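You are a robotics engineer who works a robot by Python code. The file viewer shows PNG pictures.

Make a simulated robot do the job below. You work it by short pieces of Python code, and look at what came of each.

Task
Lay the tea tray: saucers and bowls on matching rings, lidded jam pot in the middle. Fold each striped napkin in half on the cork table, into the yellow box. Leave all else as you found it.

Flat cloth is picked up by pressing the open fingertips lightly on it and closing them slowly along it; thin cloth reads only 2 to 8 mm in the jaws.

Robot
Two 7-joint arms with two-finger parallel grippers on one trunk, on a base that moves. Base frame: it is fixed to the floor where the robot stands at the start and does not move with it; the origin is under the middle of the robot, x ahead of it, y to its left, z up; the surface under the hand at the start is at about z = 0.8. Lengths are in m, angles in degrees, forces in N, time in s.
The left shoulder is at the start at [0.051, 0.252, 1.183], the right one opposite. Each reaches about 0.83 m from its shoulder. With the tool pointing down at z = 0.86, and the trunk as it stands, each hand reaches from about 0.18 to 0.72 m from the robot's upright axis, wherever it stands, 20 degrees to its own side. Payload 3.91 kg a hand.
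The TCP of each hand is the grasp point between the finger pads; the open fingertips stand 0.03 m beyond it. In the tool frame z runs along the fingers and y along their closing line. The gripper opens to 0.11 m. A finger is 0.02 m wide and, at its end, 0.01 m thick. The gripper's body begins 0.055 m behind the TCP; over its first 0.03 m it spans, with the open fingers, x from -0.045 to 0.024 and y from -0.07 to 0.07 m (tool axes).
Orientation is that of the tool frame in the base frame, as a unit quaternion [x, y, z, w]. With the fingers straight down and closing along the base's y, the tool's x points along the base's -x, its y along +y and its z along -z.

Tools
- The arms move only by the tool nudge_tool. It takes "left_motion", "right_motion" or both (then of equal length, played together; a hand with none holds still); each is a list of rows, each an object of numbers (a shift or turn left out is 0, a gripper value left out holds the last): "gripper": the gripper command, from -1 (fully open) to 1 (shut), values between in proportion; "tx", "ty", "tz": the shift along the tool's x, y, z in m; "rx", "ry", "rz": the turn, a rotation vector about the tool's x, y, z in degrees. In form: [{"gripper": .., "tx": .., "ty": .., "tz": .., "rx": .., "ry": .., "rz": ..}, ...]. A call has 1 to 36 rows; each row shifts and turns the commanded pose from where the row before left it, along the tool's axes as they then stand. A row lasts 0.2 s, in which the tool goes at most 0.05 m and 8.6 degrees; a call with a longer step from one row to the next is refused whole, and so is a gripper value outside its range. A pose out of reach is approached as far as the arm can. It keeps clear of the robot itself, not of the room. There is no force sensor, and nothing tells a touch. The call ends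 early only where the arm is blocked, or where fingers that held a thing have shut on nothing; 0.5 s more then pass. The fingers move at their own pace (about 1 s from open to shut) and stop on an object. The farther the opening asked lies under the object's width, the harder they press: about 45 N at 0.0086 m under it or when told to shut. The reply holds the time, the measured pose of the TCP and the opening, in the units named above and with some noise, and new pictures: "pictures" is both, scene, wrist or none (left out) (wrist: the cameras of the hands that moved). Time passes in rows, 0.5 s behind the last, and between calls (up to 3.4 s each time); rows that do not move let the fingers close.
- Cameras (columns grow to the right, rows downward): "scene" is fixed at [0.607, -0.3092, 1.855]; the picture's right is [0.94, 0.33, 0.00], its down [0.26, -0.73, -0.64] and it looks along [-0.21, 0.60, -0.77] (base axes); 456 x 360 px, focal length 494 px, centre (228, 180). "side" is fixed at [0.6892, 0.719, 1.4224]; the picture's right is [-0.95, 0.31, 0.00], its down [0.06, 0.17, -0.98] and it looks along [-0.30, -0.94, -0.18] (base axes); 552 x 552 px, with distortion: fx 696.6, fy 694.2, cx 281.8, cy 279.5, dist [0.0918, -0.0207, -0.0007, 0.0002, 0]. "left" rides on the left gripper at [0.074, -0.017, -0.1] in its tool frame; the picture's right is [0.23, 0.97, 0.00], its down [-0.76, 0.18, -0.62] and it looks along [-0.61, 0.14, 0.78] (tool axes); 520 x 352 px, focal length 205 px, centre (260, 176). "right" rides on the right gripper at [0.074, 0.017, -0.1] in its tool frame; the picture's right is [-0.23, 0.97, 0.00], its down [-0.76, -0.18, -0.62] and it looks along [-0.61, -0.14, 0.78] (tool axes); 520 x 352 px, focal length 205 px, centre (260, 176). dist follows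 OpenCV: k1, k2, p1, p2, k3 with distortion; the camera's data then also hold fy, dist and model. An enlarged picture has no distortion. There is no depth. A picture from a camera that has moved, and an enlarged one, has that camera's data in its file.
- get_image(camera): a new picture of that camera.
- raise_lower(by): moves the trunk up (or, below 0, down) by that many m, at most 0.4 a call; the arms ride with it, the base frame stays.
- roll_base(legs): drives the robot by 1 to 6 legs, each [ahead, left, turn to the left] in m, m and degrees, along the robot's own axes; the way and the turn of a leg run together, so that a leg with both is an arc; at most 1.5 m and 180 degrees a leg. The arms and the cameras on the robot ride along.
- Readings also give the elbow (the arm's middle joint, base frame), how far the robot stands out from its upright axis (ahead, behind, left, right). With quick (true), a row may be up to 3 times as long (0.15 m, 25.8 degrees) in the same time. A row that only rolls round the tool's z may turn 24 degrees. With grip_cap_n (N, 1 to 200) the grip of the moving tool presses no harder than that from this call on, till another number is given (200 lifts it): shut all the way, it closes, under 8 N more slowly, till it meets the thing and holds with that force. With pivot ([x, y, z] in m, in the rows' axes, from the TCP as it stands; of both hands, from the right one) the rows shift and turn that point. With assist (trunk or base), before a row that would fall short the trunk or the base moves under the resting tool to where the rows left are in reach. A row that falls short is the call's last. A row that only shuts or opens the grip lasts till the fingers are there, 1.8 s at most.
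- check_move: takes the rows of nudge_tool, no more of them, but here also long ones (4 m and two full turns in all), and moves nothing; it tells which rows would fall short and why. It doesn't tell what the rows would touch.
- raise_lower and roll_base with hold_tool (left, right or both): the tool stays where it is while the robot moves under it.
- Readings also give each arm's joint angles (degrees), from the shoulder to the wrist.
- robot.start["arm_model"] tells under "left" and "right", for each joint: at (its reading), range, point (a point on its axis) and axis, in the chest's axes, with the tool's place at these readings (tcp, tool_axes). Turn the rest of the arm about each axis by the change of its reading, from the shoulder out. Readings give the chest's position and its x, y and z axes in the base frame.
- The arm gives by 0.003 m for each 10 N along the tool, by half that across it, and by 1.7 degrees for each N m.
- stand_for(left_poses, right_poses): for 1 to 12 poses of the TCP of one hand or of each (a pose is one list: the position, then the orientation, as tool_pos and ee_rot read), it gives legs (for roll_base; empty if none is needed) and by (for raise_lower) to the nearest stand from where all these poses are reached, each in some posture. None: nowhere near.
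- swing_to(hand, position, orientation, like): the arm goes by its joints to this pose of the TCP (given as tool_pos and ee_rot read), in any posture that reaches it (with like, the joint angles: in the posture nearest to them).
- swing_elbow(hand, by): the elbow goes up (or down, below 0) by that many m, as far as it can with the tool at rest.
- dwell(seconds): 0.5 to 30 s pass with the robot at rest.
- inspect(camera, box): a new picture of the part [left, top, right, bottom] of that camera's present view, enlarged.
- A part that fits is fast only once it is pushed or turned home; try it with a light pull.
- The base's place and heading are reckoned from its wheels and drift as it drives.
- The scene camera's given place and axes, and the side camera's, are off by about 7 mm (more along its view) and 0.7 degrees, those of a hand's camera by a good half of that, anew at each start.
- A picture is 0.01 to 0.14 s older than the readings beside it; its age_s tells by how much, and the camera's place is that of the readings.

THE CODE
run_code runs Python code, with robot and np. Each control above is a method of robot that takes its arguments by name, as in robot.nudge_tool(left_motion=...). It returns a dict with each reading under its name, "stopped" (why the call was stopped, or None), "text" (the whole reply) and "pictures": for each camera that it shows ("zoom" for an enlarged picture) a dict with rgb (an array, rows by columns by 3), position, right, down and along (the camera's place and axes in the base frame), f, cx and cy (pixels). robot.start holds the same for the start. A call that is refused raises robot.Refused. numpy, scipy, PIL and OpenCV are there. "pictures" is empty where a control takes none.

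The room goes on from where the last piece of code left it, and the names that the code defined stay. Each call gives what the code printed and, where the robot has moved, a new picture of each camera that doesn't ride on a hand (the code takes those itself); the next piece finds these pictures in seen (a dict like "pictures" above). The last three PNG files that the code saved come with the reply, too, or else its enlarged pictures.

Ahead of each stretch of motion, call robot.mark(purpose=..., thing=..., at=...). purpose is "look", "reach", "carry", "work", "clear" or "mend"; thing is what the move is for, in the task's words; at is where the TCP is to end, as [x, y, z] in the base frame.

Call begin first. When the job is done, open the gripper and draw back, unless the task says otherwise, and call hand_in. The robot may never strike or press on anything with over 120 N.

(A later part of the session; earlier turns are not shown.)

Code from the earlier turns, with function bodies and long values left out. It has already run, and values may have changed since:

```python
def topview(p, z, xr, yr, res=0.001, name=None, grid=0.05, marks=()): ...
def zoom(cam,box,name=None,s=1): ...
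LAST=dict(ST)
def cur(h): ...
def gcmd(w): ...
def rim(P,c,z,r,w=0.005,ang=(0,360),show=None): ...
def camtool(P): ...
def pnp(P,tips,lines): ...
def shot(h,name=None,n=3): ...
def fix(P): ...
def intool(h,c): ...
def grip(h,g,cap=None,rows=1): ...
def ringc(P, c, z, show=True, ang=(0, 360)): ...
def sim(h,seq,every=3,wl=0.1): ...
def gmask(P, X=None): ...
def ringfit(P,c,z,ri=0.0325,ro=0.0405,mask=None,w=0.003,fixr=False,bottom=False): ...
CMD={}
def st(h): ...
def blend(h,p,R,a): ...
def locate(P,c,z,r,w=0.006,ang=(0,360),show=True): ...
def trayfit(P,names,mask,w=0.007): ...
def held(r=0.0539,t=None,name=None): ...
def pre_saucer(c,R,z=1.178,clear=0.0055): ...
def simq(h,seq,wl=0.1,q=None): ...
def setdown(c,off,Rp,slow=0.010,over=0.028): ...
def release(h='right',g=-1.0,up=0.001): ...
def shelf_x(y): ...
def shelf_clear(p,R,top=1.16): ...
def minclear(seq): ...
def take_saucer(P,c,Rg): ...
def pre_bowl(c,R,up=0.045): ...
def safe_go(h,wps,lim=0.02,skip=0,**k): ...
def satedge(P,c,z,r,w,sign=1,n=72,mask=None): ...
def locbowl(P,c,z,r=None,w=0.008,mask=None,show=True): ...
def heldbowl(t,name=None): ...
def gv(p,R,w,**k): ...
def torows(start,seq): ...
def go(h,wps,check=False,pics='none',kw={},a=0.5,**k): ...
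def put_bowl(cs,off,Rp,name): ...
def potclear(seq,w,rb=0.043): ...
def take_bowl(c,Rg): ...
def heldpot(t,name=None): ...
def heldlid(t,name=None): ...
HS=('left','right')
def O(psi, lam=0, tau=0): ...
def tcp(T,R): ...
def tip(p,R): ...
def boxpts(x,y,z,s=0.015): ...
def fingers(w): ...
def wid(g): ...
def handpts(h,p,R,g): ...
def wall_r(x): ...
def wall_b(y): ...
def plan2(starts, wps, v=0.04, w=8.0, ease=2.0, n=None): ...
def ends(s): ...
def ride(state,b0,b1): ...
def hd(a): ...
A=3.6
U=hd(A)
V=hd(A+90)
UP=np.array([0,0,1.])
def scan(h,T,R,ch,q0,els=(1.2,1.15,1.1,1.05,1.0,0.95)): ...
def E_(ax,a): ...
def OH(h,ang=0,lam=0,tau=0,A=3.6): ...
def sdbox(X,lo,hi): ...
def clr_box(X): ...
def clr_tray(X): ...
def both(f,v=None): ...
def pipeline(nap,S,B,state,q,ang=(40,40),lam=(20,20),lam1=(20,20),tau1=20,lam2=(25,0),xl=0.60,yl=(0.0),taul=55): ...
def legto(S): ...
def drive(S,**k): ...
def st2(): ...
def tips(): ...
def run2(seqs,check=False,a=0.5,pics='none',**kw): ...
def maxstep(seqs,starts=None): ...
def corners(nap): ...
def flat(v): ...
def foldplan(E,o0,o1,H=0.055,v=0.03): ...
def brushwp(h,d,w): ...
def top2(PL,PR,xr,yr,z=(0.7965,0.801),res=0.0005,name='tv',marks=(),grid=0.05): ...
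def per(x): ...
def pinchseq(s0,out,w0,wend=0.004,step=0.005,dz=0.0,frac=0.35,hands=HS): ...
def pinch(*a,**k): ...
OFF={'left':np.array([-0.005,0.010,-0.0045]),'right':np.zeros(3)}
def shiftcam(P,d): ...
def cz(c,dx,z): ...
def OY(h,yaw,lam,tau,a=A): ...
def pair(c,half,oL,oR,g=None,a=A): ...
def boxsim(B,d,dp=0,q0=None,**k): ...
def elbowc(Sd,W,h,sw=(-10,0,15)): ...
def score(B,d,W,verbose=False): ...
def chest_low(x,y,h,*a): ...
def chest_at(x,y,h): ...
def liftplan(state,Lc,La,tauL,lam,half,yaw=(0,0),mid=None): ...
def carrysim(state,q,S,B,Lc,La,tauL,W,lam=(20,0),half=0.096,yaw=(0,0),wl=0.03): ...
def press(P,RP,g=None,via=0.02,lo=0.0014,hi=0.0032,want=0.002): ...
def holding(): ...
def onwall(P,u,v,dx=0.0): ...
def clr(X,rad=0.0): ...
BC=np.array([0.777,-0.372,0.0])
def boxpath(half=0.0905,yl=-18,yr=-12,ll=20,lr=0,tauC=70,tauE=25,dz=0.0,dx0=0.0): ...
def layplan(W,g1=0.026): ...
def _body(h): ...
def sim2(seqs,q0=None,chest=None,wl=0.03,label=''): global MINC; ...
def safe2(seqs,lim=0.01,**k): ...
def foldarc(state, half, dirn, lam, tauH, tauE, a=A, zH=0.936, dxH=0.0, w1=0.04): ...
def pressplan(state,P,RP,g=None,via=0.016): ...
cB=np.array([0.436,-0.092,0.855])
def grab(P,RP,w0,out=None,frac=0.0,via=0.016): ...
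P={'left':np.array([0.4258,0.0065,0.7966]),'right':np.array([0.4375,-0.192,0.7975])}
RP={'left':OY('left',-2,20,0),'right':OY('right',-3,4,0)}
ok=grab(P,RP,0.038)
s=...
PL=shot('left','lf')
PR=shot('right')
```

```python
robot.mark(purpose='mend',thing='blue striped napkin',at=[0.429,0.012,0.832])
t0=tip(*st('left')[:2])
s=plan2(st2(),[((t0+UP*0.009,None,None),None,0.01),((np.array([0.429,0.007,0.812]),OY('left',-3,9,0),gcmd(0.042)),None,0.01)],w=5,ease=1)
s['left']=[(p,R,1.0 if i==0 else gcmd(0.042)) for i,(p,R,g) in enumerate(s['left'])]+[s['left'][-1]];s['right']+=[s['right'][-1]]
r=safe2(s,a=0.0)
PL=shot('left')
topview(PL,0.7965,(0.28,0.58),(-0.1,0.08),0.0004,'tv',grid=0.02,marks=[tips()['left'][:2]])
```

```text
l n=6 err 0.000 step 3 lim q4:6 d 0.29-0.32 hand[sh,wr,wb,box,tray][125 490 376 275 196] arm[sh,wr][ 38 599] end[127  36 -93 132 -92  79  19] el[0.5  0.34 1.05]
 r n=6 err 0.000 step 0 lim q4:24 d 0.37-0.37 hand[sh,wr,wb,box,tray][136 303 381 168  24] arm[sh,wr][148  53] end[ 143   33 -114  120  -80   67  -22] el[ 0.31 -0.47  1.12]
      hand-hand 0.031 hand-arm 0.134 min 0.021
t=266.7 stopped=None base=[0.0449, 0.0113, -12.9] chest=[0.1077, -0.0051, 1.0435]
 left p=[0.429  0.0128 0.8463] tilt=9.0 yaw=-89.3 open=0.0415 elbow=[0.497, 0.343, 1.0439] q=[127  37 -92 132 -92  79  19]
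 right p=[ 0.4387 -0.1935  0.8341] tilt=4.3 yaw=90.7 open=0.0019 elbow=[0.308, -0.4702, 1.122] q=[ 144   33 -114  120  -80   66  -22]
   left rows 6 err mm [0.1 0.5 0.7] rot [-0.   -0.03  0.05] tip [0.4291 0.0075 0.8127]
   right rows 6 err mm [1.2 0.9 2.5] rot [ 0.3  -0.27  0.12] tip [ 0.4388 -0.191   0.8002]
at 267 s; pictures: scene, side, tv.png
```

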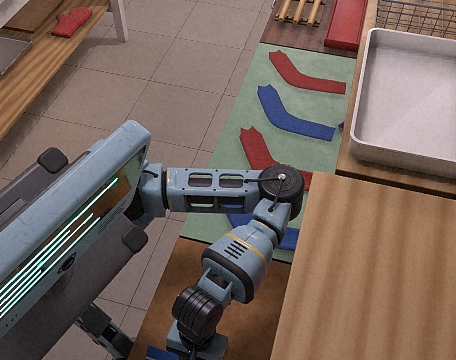

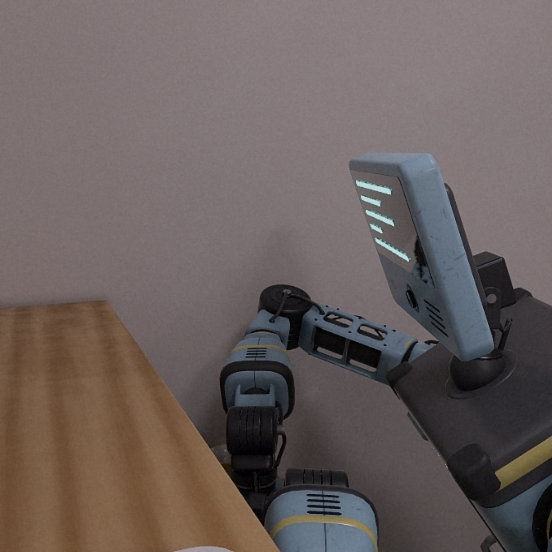

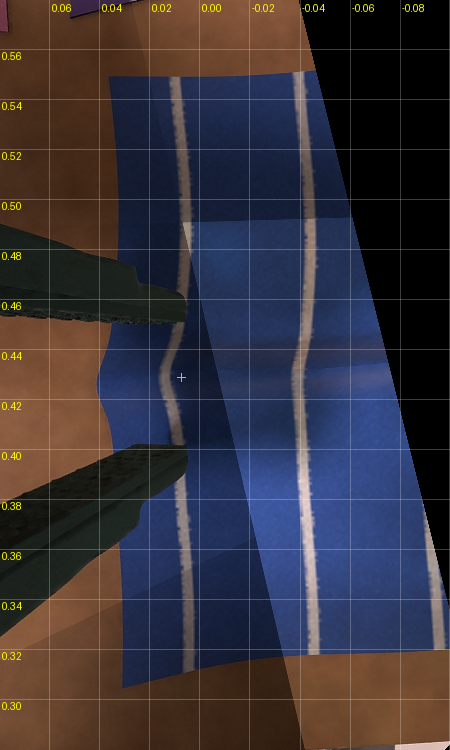

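```python
Pl=np.array([0.4297,0.004,0.7957])
s=plan2(st2(),[((Pl+UP*0.007,None,None),None,0.012),((Pl,None,None),None,0.005)],ease=1)
r=run2(s,a=0.0);ez=cur('left')[0][2]-CMD['left'][0][2];print(ez)
if 0.001<ez<0.005:
    pinch(U,0.042,dz={'left':min(0,ez-0.0023),'right':0},frac=0.0,hands=('left',))
print(holding())
zoom('left',[170,60,350,182],'z1',2)
if holding():
    s=foldarc(st2(),0.092,1,(12,4),-8,-4,dxH=-0.03);sim2(s);maxstep(s);run2(s,check=True)
```

```text
t=267.7 stopped=None base=[0.0449, 0.0113, -12.9] chest=[0.1075, -0.0051, 1.0435]
 left p=[0.4299 0.0095 0.8308] tilt=9.2 yaw=-89.5 open=0.0418 elbow=[0.498, 0.3398, 1.034] q=[125  36 -94 131 -94  78  19]
 right p=[ 0.4387 -0.1936  0.8342] tilt=4.4 yaw=90.7 open=0.0019 elbow=[0.307, -0.4699, 1.1221] q=[ 144   33 -114  120  -80   66  -22]
   left rows 4 err mm [0.3 0.2 1.5] rot [-0.16  0.12 -0.12] tip [0.4299 0.0041 0.7972]
   right rows 4 err mm [1.2 0.8 2.6] rot [ 0.38 -0.35  0.12] tip [ 0.4389 -0.191   0.8003]
0.0015185964197653723
t=271.6 stopped=None base=[0.0449, 0.0113, -12.9] chest=[0.1079, -0.0048, 1.0419]
 left p=[0.4308 0.0093 0.8306] tilt=9.3 yaw=-89.6 open=0.0019 elbow=[0.498, 0.34, 1.037] q=[126  36 -94 132 -94  78  19]
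 right p=[ 0.4387 -0.1935  0.8342] tilt=4.3 yaw=90.7 open=0.0019 elbow=[0.307, -0.4699, 1.1211] q=[ 144   33 -114  120  -80   66  -22]
   left rows 9 err mm [ 1.2 -0.   2.1] rot [-0.25 -0.13 -0.18] tip [0.4309 0.0038 0.797 ]
   right rows 9 err mm [1.2 0.9 2.6] rot [ 0.3  -0.27  0.12] tip [ 0.4388 -0.191   0.8003]
True
 l n=21 err 0.000 step 4 lim q4:11 d 0.31-0.40 hand[sh,wr,wb,box,tray][ 48 487 272 225 185] arm[sh,wr][ 18 596] end[126  40 -90 115 -88  79   1] el[0.49 0.36 1.04]
 r n=21 err 0.000 step 4 lim q1:15 d 0.37-0.49 hand[sh,wr,wb,box,tray][ 37 302 267  84  24] arm[sh,wr][49 52] end[ 140   23 -108   92  -73   75  -42] el[ 0.35 -0.42  1.11]
      hand-hand 0.026 hand-arm 0.134 min 0.016
left max row 0.024 m 2.6 deg; right max row 0.024 m 2.2 deg; 
21 rows: every row is in reach
at 272 s; pictures: scene, side, z1.png
```

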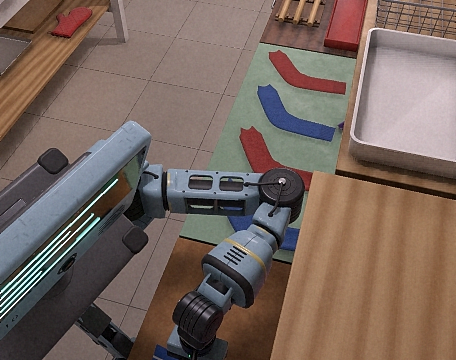

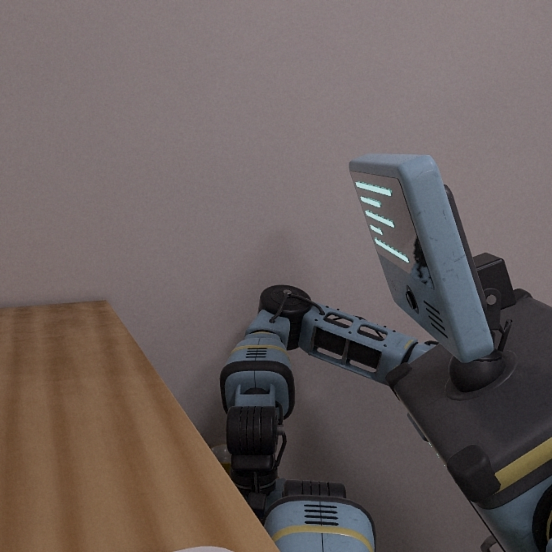

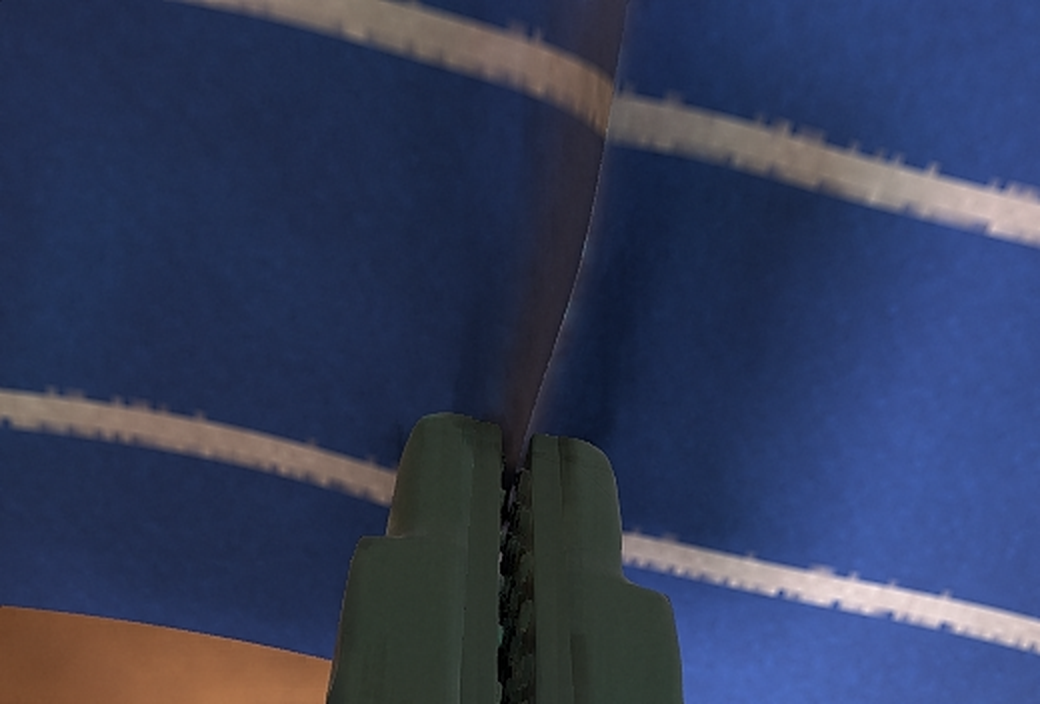

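```python
def foldarc(state,half,dirn,lam,tauH,tauE,a=A,zH=0.936,dxH=0.0,w1=0.04,dy=0.0,lamE=None,tauM=None):
    T0={h:tip(*state[h][:2]) for h in HS};c0=(T0['left']-OFF['left']+T0['right'])/2;u=hd(a);v=hd(a+90);lamE=lamE or lam
    def c(d,z):
        f=min(1,(z-0.8)/0.125) if d<=0 else 1;x=c0+u*(d*dirn+dxH*f)+v*dy*f;x[2]=z;return x
    pr=lambda d,z,t,g=None,l=lam:pair(c(d,z),half,(0,l[0],t),(0,l[1],t),g,a=a)
    s=plan2(state,[both(lambda h:(T0[h]+UP*0.015,None,None),0.015),pr(0,0.87,tauH*0.6 if tauM is None else tauM),pr(0,zH,tauH),pr(0.006,zH+0.002,tauH)+(0.008,),pr(0.02,0.912,tauH-0.15*(tauH-tauE)),pr(0.07,0.864,(tauH+tauE)/2),pr(0.122,0.826,tauE)],v=0.025,w=7)
    e=ends(s)
    for h in HS:
        p,R,g=e[h];s[h]+=[(p,R,gcmd(0.016)),(p,R,gcmd(0.03))]
    s2=plan2(ends(s),[pr(0.122+0.018,0.83,0,gcmd(w1),lamE)],v=0.012,w=7,ease=1)
    for h in HS:s[h]+=[(p,R,gcmd(w1)) for p,R,g in s2[h]]
    return s
s=foldarc(st2(),0.092,1,(14,4),-8,-4,dxH=-0.03,dy=0.008,lamE=(16,2))
robot.mark(purpose='work',thing='blue striped napkin',at=[float(x) for x in s['right'][-1][0]])
r=safe2(s)
PL=shot('left','lf');PR=shot('right','rt')
top2(PL,PR,(0.36,0.62),(-0.26,0.08),z=(0.7985,0.8025),res=0.0005,grid=0.02,marks=[tips()[h][:2] for h in HS])
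```

```text
l n=21 err 0.000 step 4 lim q4:9 d 0.31-0.39 hand[sh,wr,wb,box,tray][ 51 487 272 236 185] arm[sh,wr][ 23 596] end[124  44 -89 117 -89  75   0] el[0.48 0.38 1.03]
 r n=21 err 0.000 step 4 lim q1:15 d 0.37-0.49 hand[sh,wr,wb,box,tray][ 36 303 267  85  24] arm[sh,wr][48 53] end[ 141   20 -109   92  -73   76  -40] el[ 0.35 -0.41  1.11]
      hand-hand 0.026 hand-arm 0.137 min 0.016
t=276.7 stopped=None base=[0.0449, 0.0113, -12.9] chest=[0.1082, -0.0052, 1.042]
 left p=[0.5351 0.0264 0.8584] tilt=15.9 yaw=-86.3 open=0.0398 elbow=[0.4811, 0.383, 1.034] q=[124  44 -89 117 -89  75   0]
 right p=[ 0.552  -0.1765  0.864 ] tilt=1.8 yaw=93.5 open=0.0401 elbow=[0.353, -0.4112, 1.1102] q=[ 140   20 -108   92  -74   77  -39]
   left rows 21 err mm [ 1.1 -0.2  0.2] rot [0.14 0.12 0.15] tip [0.5356 0.0171 0.8257]
   right rows 21 err mm [0.8 0.1 0. ] rot [-0.21 -0.07 -0.11] tip [ 0.552  -0.1754  0.83  ]
at 277 s; pictures: scene, side, lf.png, rt.png, tv.png
```

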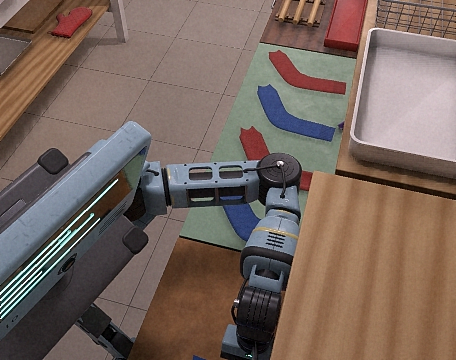

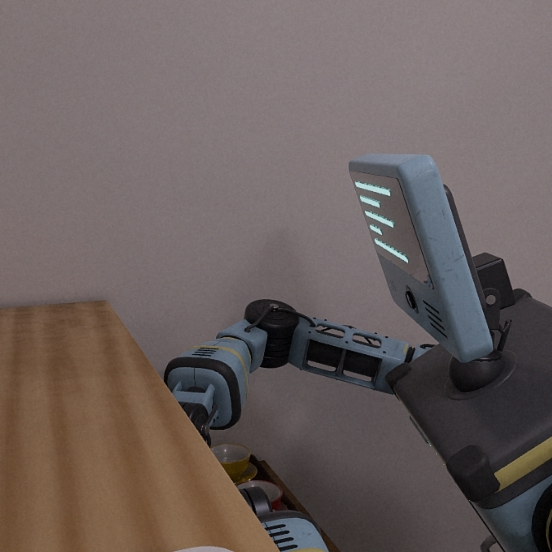

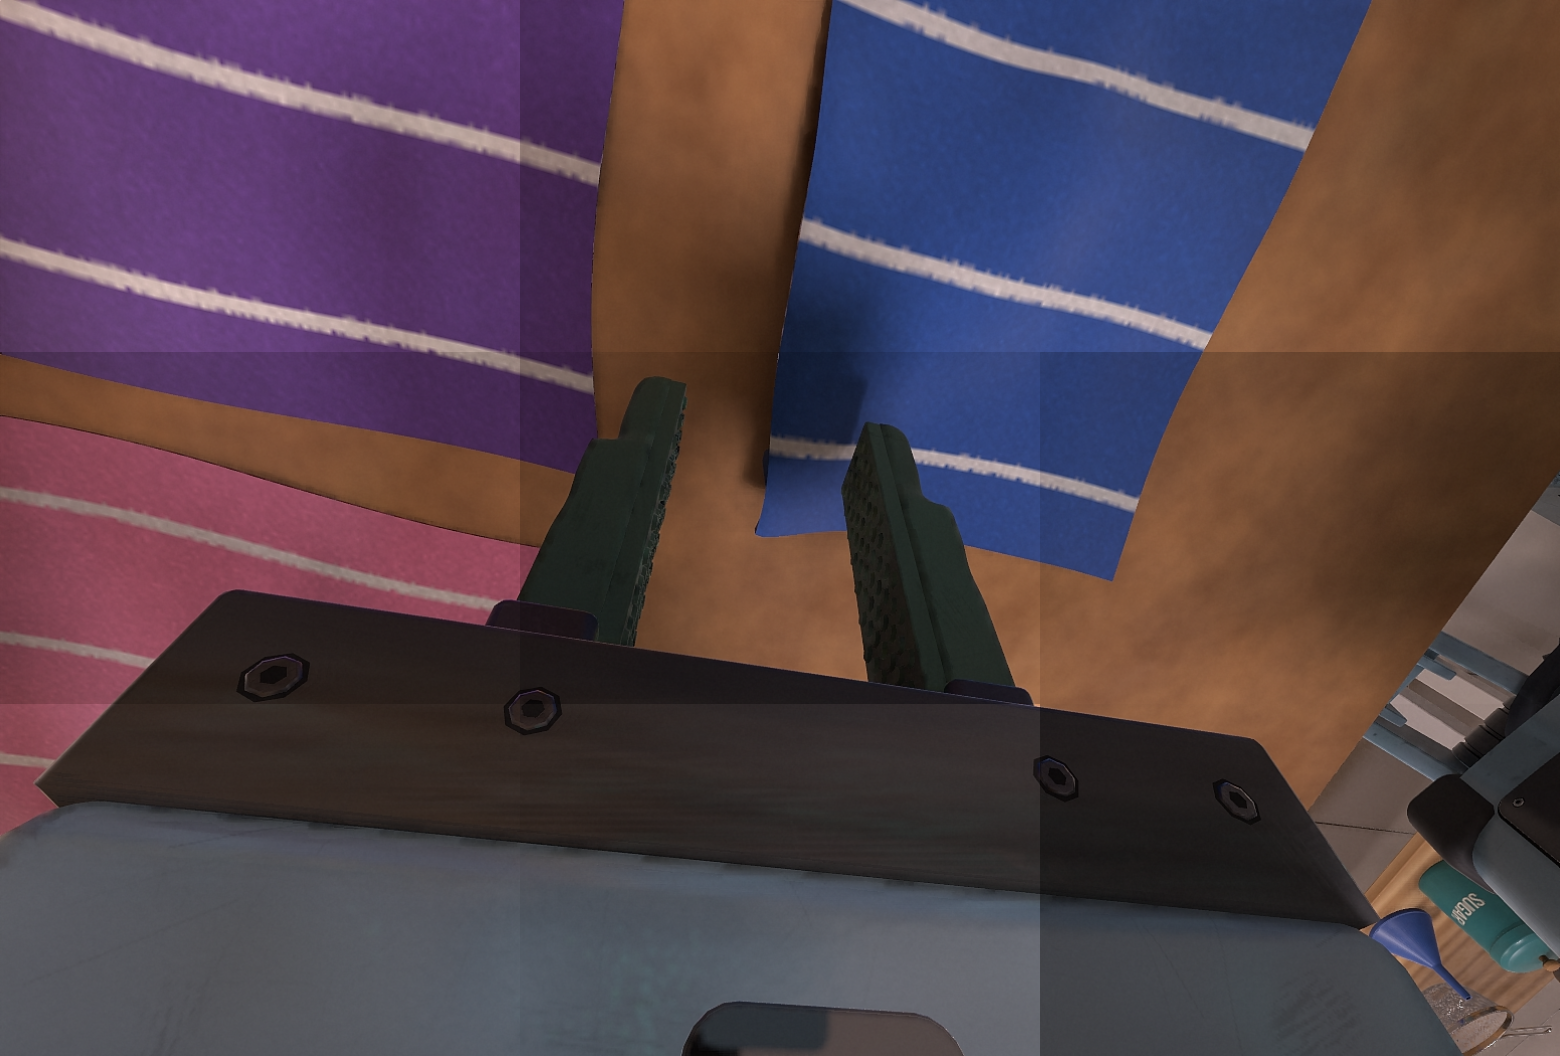

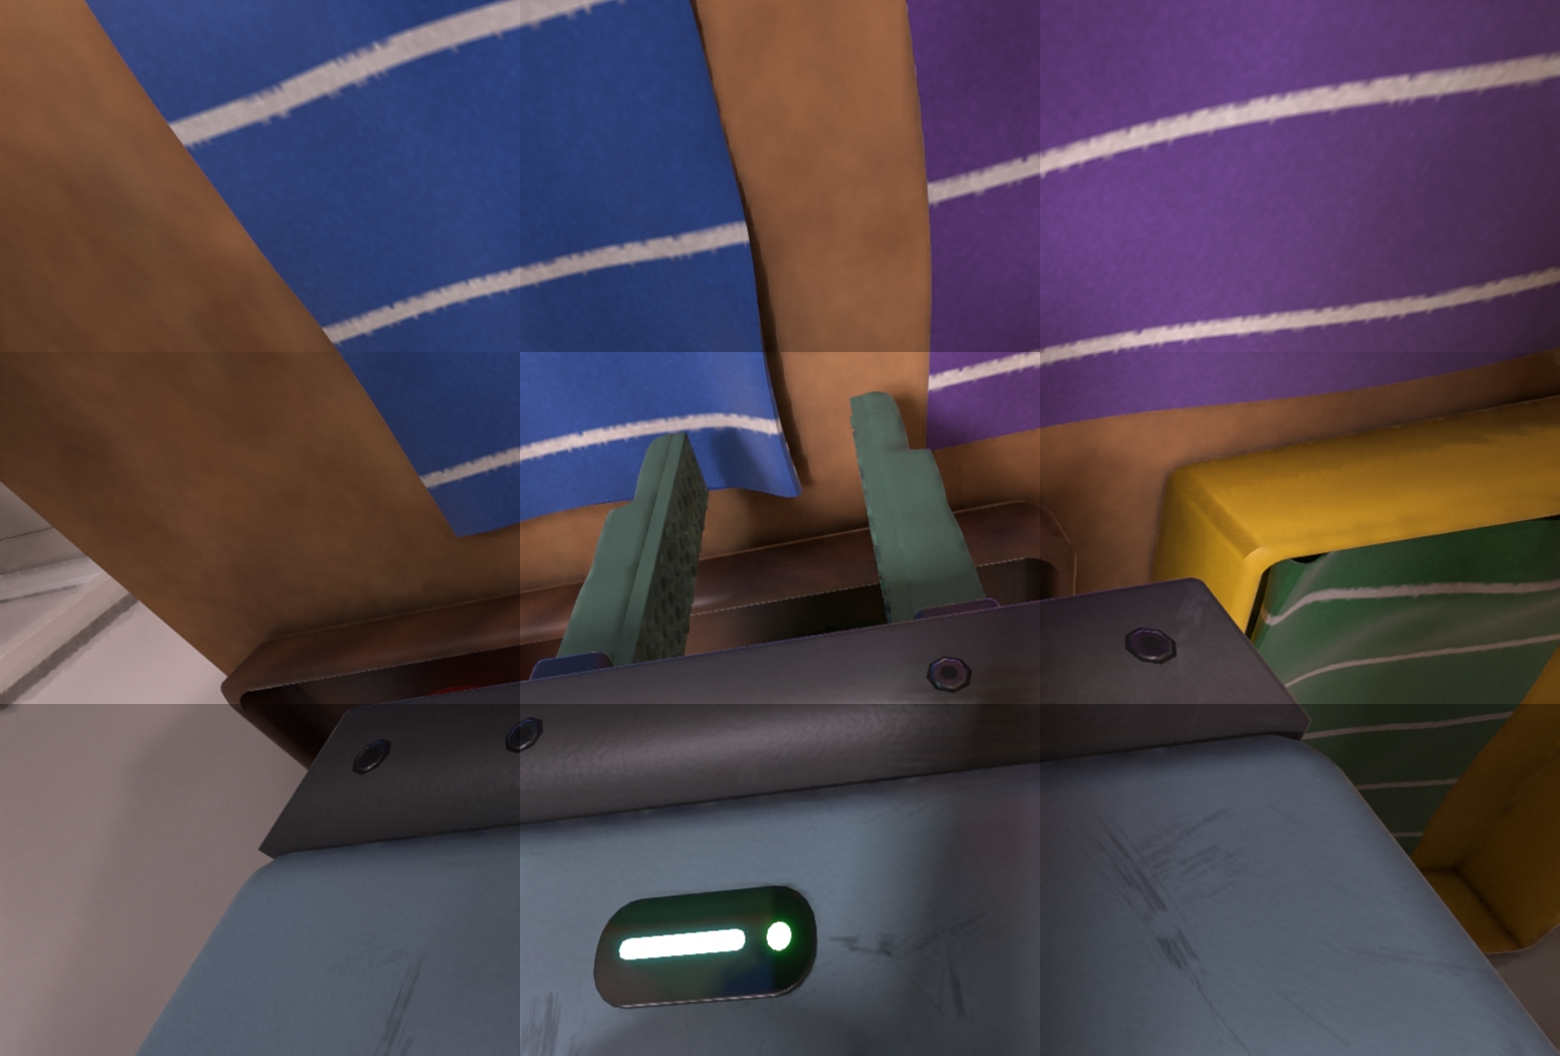

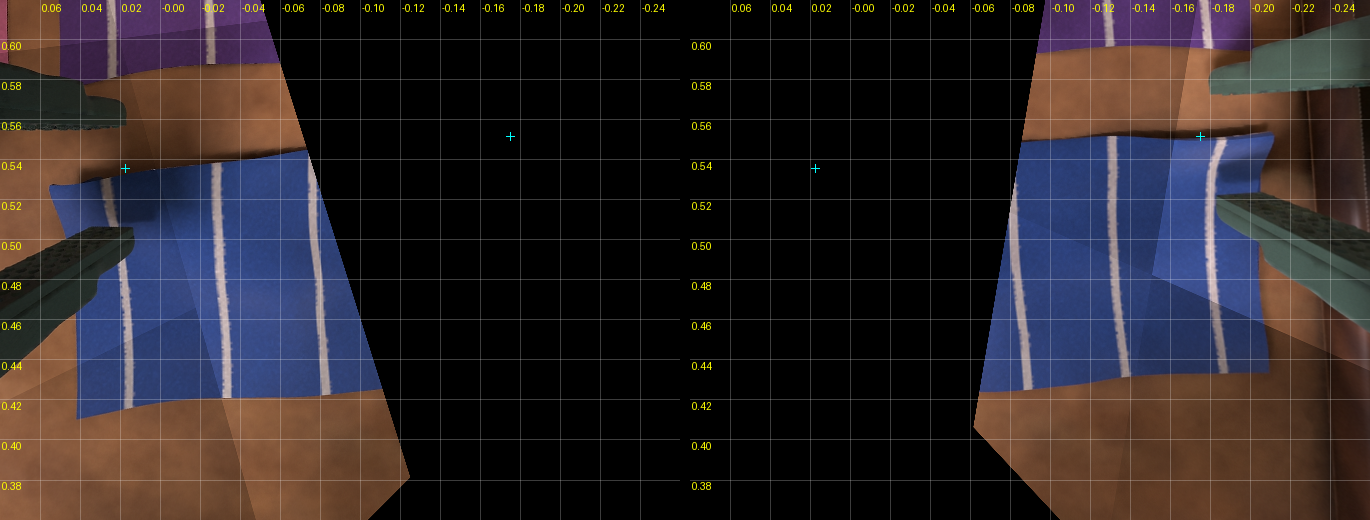

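```python
P={'left':np.array([0.5305,0.017,0.797]),'right':np.array([0.5485,-0.175,0.7985])};RP={'left':OY('left',2,15,0),'right':OY('right',-2,2,0)}
robot.mark(purpose='reach',thing='blue striped napkin',at=[float(x) for x in tcp(P['right'],RP['right'])])
ok=grab(P,RP,0.04,frac=0.45,via=0.018)
zoom('left',[170,60,350,182],'z1',2);zoom('right',[175,60,355,182],'z2',2)
def sep(): T=tips();return np.linalg.norm(T['left']-OFF['left']-T['right'])
def overplan(half,W0,via):
    T0={h:tip(*st(h)[:2]) for h in HS};c0=(T0['left']-OFF['left']+T0['right'])/2
    return plan2(st2(),[both(lambda h:(T0[h]+UP*0.018,None,None),0.02)]+via(c0)+([W0] if W0 else []),v=0.03,w=7.5)
if ok:
    print(sep());half=min(0.0915,sep()/2-0.001);W=boxpath(half=half,dz=0.004)
    s=overplan(half,W[0],lambda c0:[pair(cz(c0,0.012,0.875),half,(-4,17,24),(-3,1,24)),pair(cz(c0,0.05,0.935),half,(-10,20,46),(-6,0,46)),pair([0.67,-0.12,0.974],half,(-14,20,64),(-9,0,64)),pair([0.765,-0.24,0.975],half,(-16,20,69),(-10,0,69))])
    sim2(s);maxstep(s);run2(s,check=True)
```

```text
l n=6 err 0.000 step 2 lim q4:25 d 0.38-0.38 hand[sh,wr,wb,box,tray][ 52 509 272 228 208] arm[sh,wr][ 46 626] end[122  43 -91 118 -93  74   3] el[0.48 0.38 1.02]
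 r n=6 err 0.000 step 1 lim q1:30 d 0.49-0.49 hand[sh,wr,wb,box,tray][ 38 318 267  66  35] arm[sh,wr][ 49 106] end[ 137   21 -109   93  -77   74  -36] el[ 0.36 -0.41  1.09]
      hand-hand 0.033 hand-arm 0.135 min 0.023
t=278.0 stopped=None base=[0.0449, 0.0113, -12.9] chest=[0.1079, -0.0051, 1.0421]
 left p=[0.5296 0.0255 0.8315] tilt=14.9 yaw=-84.7 open=0.0398 elbow=[0.4819, 0.3801, 1.022] q=[122  43 -90 118 -93  74   3]
 right p=[ 0.5489 -0.1762  0.8343] tilt=1.9 yaw=91.8 open=0.0401 elbow=[0.356, -0.4119, 1.096] q=[ 137   20 -109   92  -77   74  -37]
   left rows 6 err mm [-0.  -0.3  1.7] rot [ 0.12 -0.03 -0.28] tip [0.5304 0.0168 0.7986]
   right rows 6 err mm [ 0.4 -0.   1.8] rot [-0.13 -0.11  0.18] tip [ 0.5489 -0.1751  0.8003]
ez {'left': np.float64(0.0016585219061716616), 'right': np.float64(0.0018207118813508005)}
t=280.5 stopped=None base=[0.0449, 0.0113, -12.9] chest=[0.1082, -0.005, 1.042]
 left p=[0.5155 0.0247 0.832 ] tilt=15.0 yaw=-84.3 open=0.0022 elbow=[0.4821, 0.3812, 1.021] q=[122  44 -90 121 -95  74   7]
 right p=[ 0.5335 -0.1772  0.8346] tilt=2.0 yaw=91.6 open=0.0019 elbow=[0.3499, -0.4212, 1.098] q=[ 138   22 -109   97  -78   73  -34]
   left rows 9 err mm [ 2.  -0.   2.6] rot [ 0.07 -0.71  0.13] tip [0.5168 0.016  0.7992]
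   right rows 9 err mm [1.1 0.  2.4] rot [-0.05 -0.35  0.01] tip [ 0.5337 -0.176   0.8006]
holding True
0.18343971592796618
 l n=23 err 0.000 step 8 lim q4:4 d 0.28-0.59 hand[sh,wr,wb,box,tray][ 36 256  84  87 115] arm[sh,wr][ 27 393] end[ 126    0  -92   57 -147   39  -17] el[0.5  0.13 1.04]
 r n=23 err 0.000 step 7 lim q5:17 d 0.37-0.57 hand[sh,wr,wb,box,tray][32 42 82 80 35] arm[sh,wr][36 42] end[ 140   34 -117   66 -135   24  -20] el[ 0.31 -0.48  1.1 ]
      hand-hand 0.033 hand-arm 0.125 min 0.023
left max row 0.029 m 7.4 deg; right max row 0.029 m 7.1 deg; 
23 rows: every row is in reach
at 281 s; pictures: scene, side, z1.png, z2.png
```

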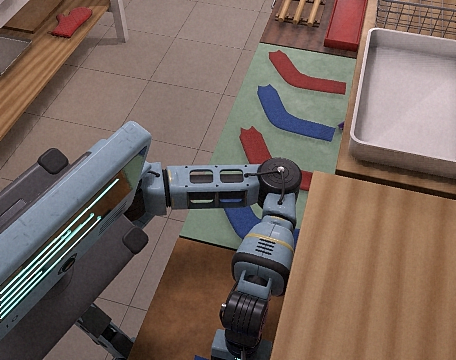

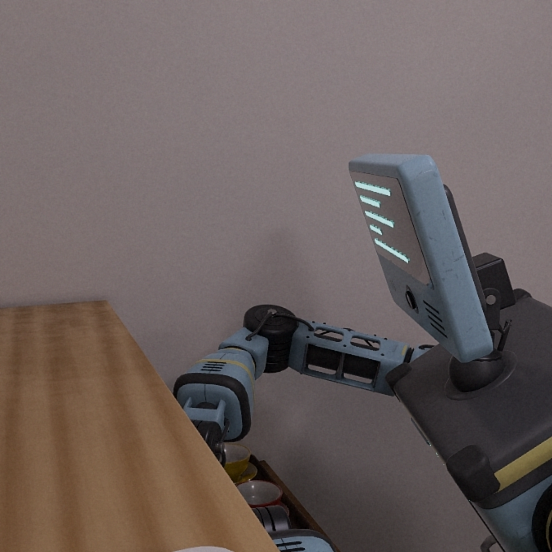

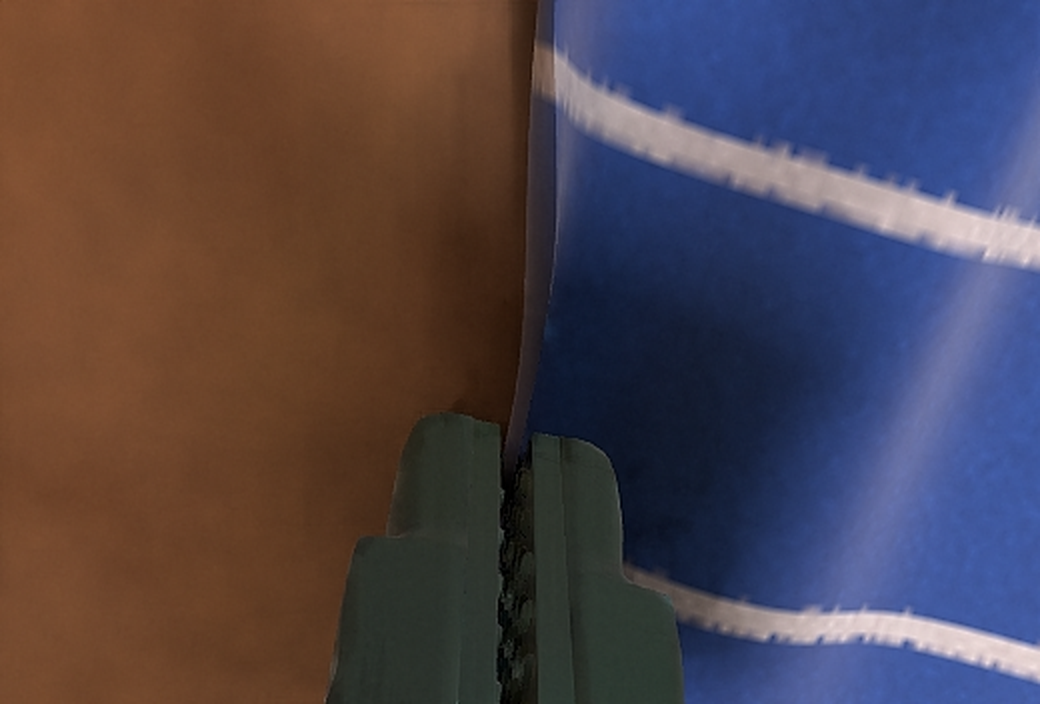

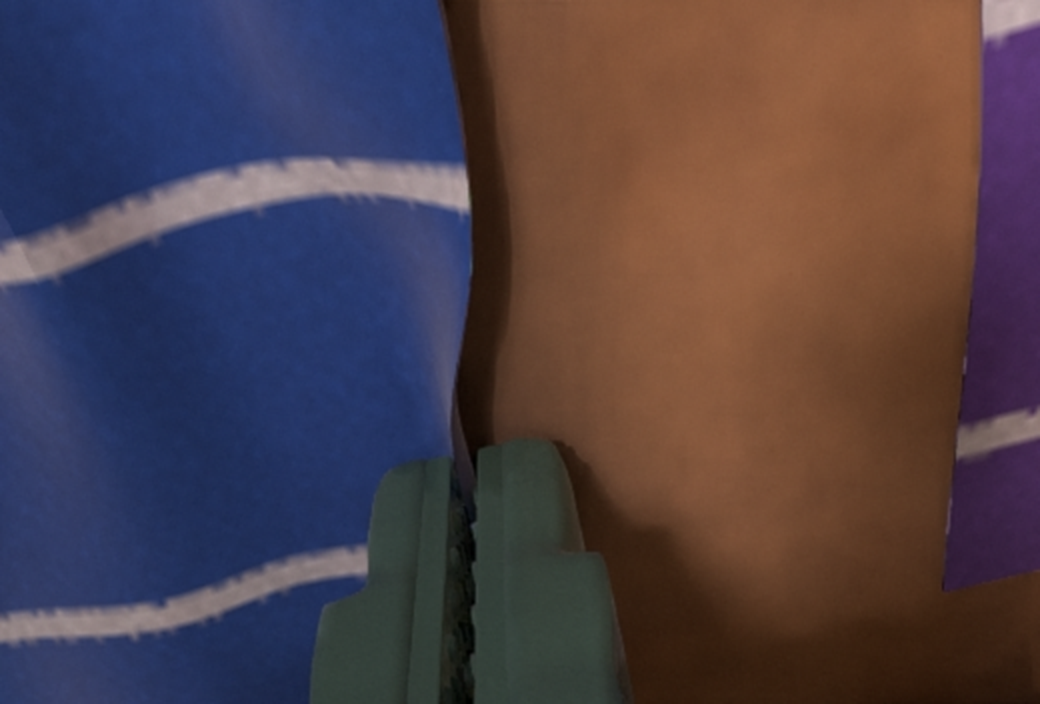

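```python
robot.mark(purpose='carry',thing='blue striped napkin',at=[0.725,-0.464,0.875])
r=safe2(s)
PL=shot('left','lf');PR=shot('right','rt')
print(holding())
```

```text
l n=23 err 0.000 step 8 lim q4:4 d 0.28-0.59 hand[sh,wr,wb,box,tray][ 36 256  84  87 115] arm[sh,wr][ 27 393] end[ 126    0  -92   57 -147   39  -17] el[0.5  0.13 1.04]
 r n=23 err 0.000 step 7 lim q5:17 d 0.37-0.57 hand[sh,wr,wb,box,tray][32 42 82 80 35] arm[sh,wr][36 42] end[ 140   34 -117   66 -135   24  -20] el[ 0.31 -0.48  1.1 ]
      hand-hand 0.033 hand-arm 0.125 min 0.023
t=285.5 stopped=None base=[0.0449, 0.0113, -12.9] chest=[0.1084, -0.005, 1.0419]
 left p=[ 0.7744 -0.2521  0.9797] tilt=71.3 yaw=-104.5 open=0.0022 elbow=[0.4969, 0.1321, 1.046] q=[ 127    0  -94   58 -147   38  -16]
 right p=[ 0.7862 -0.455   0.9845] tilt=69.9 yaw=81.7 open=0.0019 elbow=[0.3091, -0.4729, 1.109] q=[ 143   33 -123   66 -135   22  -15]
   left rows 23 err mm [-0.6 -0.6  0.3] rot [ 0.06 -0.07  0.13] tip [ 0.8006 -0.2708  0.9688]
   right rows 23 err mm [ 0.2  0.7 -0.1] rot [0.1  0.09 0.35] tip [ 0.8178 -0.4595  0.9728]
True
at 287 s; pictures: scene, side, lf.png, rt.png
```

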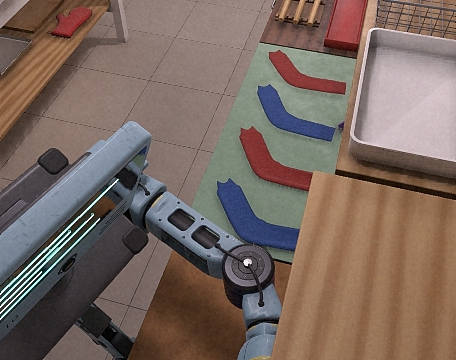

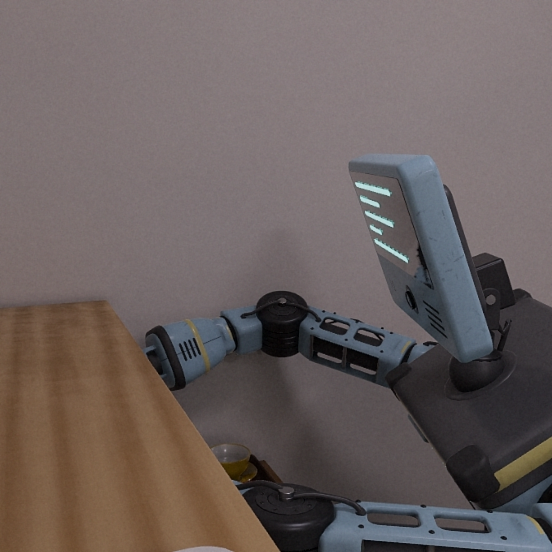

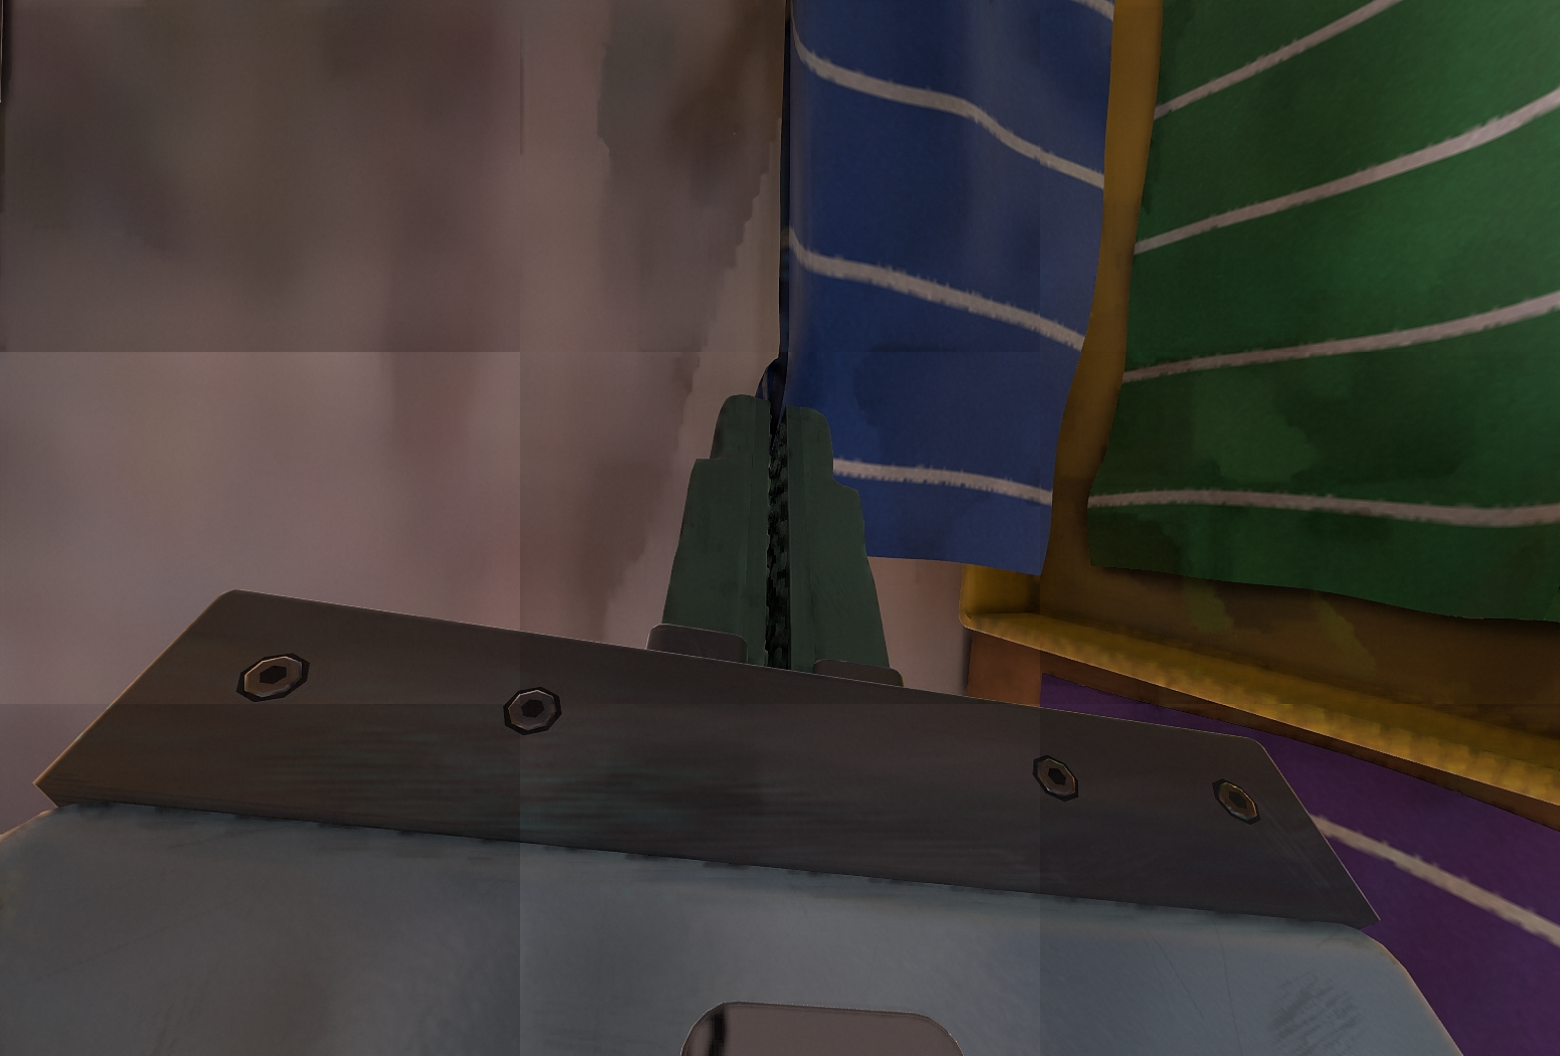

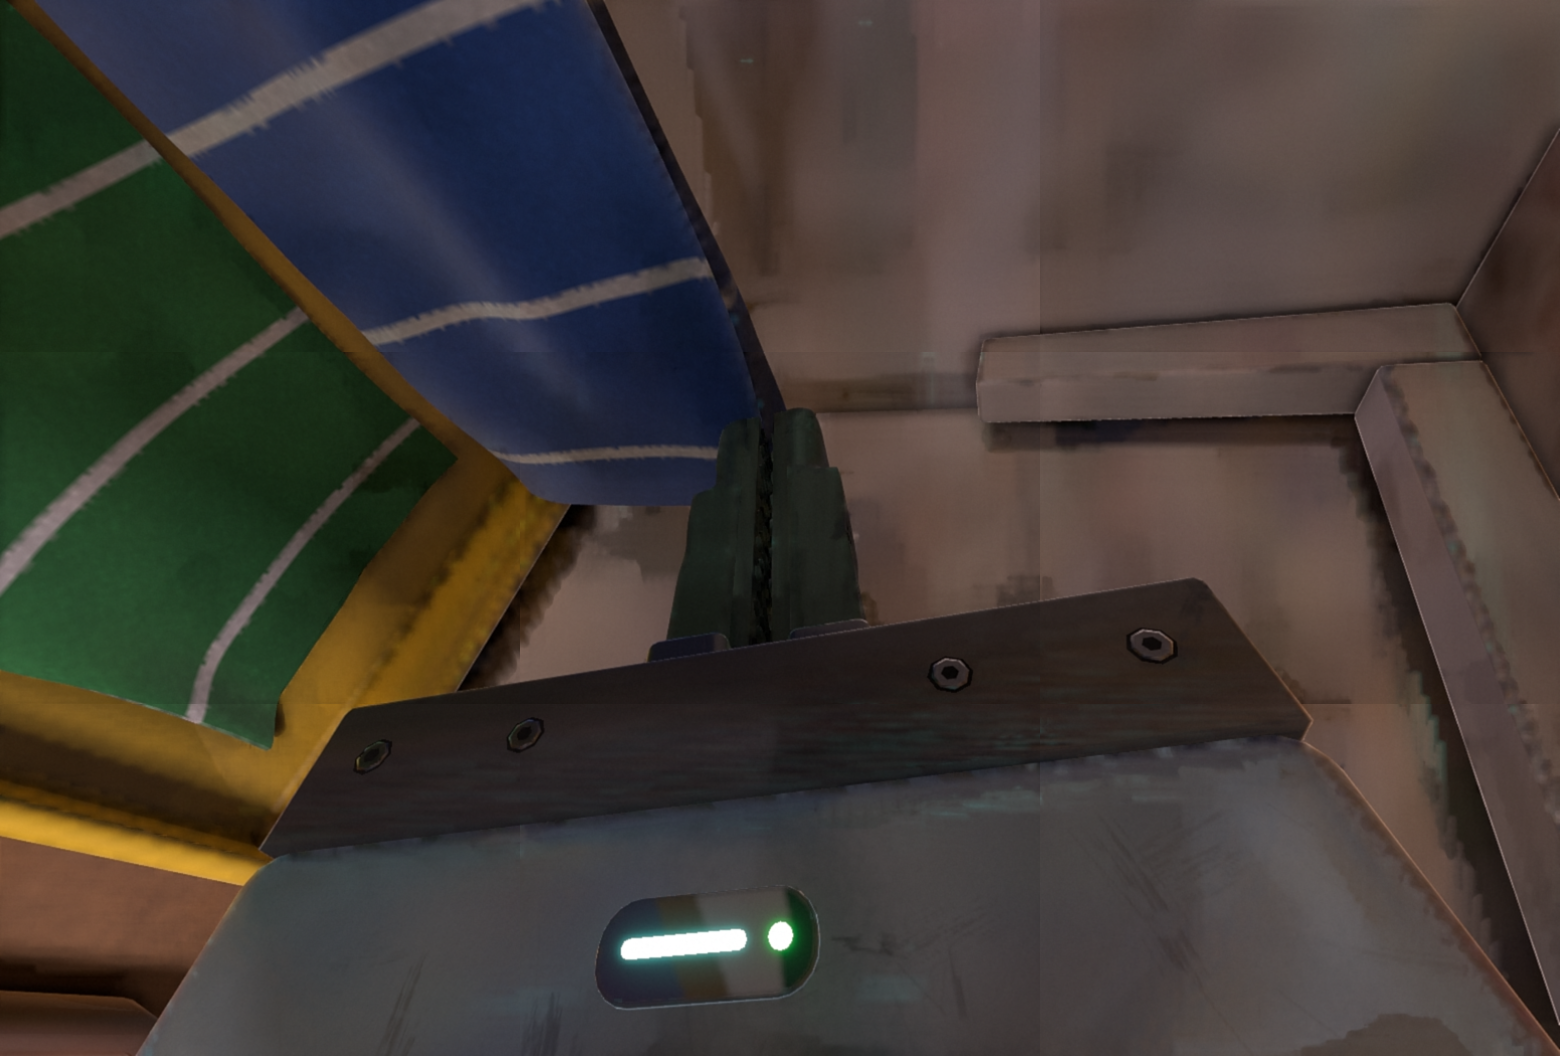

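```python
s,e=layplan(W[1:])
r=safe2(s,a=0.3)
def withdraw(endwp):
    e=st2();s=plan2(e,[both(lambda h:(tip(*e[h][:2])-e[h][1][:,2]*0.02,None,None),0.015),pair(cz(BC+V*0.012,-0.052,0.878),0.095,(-12,20,38),(-8,0,40))]+endwp,v=0.03)
    return s
if r is not None:
    robot.mark(purpose='clear',thing='blue striped napkin',at=[0.68,-0.40,0.91])
    s=withdraw([pair([0.705,-0.31,0.888],0.095,(-10,18,43),(-6,2,45))]);r=safe2(s)
    PL=shot('left','lf');PR=shot('right','rt')
    top2(PL,PR,(0.66,0.9),(-0.55,-0.19),z=(0.806,0.81),res=0.0005,grid=0.02)
```

```text
l n=14 err 0.000 step 8 lim q2:9 d 0.59-0.63 hand[sh,wr,wb,box,tray][ 42 221  67  13  46] arm[sh,wr][ 40 348] end[ 122  -13  -84   34 -103   61  -43] el[0.47 0.06 1.02]
 r n=14 err 0.000 step 16 lim q3:20 d 0.57-0.61 hand[sh,wr,wb,box,tray][33 25 65 18 37] arm[sh,wr][29 42] end[ 134   27 -113   47  -75   58  -80] el[ 0.34 -0.45  1.07]
      hand-hand 0.038 hand-arm 0.112 min 0.013
t=289.7 stopped=None base=[0.0449, 0.0113, -12.9] chest=[0.1083, -0.0052, 1.0416]
 left p=[ 0.7115 -0.2623  0.868 ] tilt=31.7 yaw=-99.1 open=0.0262 elbow=[0.467, 0.064, 1.024] q=[ 122  -13  -85   34 -102   60  -42]
 right p=[ 0.7263 -0.4641  0.8739] tilt=24.9 yaw=85.2 open=0.0259 elbow=[0.3391, -0.4459, 1.075] q=[ 135   27 -115   46  -73   58  -81]
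   left rows 14 err mm [-0.4 -0.7 -0.5] rot [ 0.05 -0.21 -0.06] tip [ 0.7231 -0.2759  0.8391]
   right rows 14 err mm [ 0.8 -0.1 -0.9] rot [-0.01  0.07 -0.02] tip [ 0.7406 -0.4653  0.8431]
 l n=8 err 0.000 step 9 lim q2:10 d 0.52-0.63 hand[sh,wr,wb,box,tray][ 37 222 122  13  46] arm[sh,wr][ 39 349] end[ 128    9  -93   83 -127   64   -6] el[0.51 0.18 1.05]
 r n=8 err 0.000 step 10 lim q1:25 d 0.51-0.61 hand[sh,wr,wb,box,tray][ 20  26 137  18  34] arm[sh,wr][20 16] end[ 144   42 -119   87 -103   38  -46] el[ 0.27 -0.51  1.11]
      hand-hand 0.039 hand-arm 0.112 min 0.013
t=291.9 stopped=None base=[0.0449, 0.0113, -12.9] chest=[0.1081, -0.0055, 1.0431]
 left p=[ 0.6734 -0.1931  0.9069] tilt=46.0 yaw=-96.5 open=0.0262 elbow=[0.509, 0.184, 1.061] q=[ 130    9  -96   83 -126   62   -5]
 right p=[ 0.6875 -0.4053  0.9123] tilt=45.1 yaw=87.1 open=0.0259 elbow=[0.27, -0.5082, 1.1139] q=[ 145   42 -121   86 -102   37  -45]
   left rows 8 err mm [ 0.1  0.2 -0.2] rot [-0.15  0.01 -0.29] tip [ 0.6941 -0.2062  0.8833]
   right rows 8 err mm [ 0.6 -0.3  0.3] rot [ 0.17 -0.05 -0.29] tip [ 0.7116 -0.4052  0.8883]
at 292 s; pictures: scene, side, lf.png, rt.png, tv.png
```

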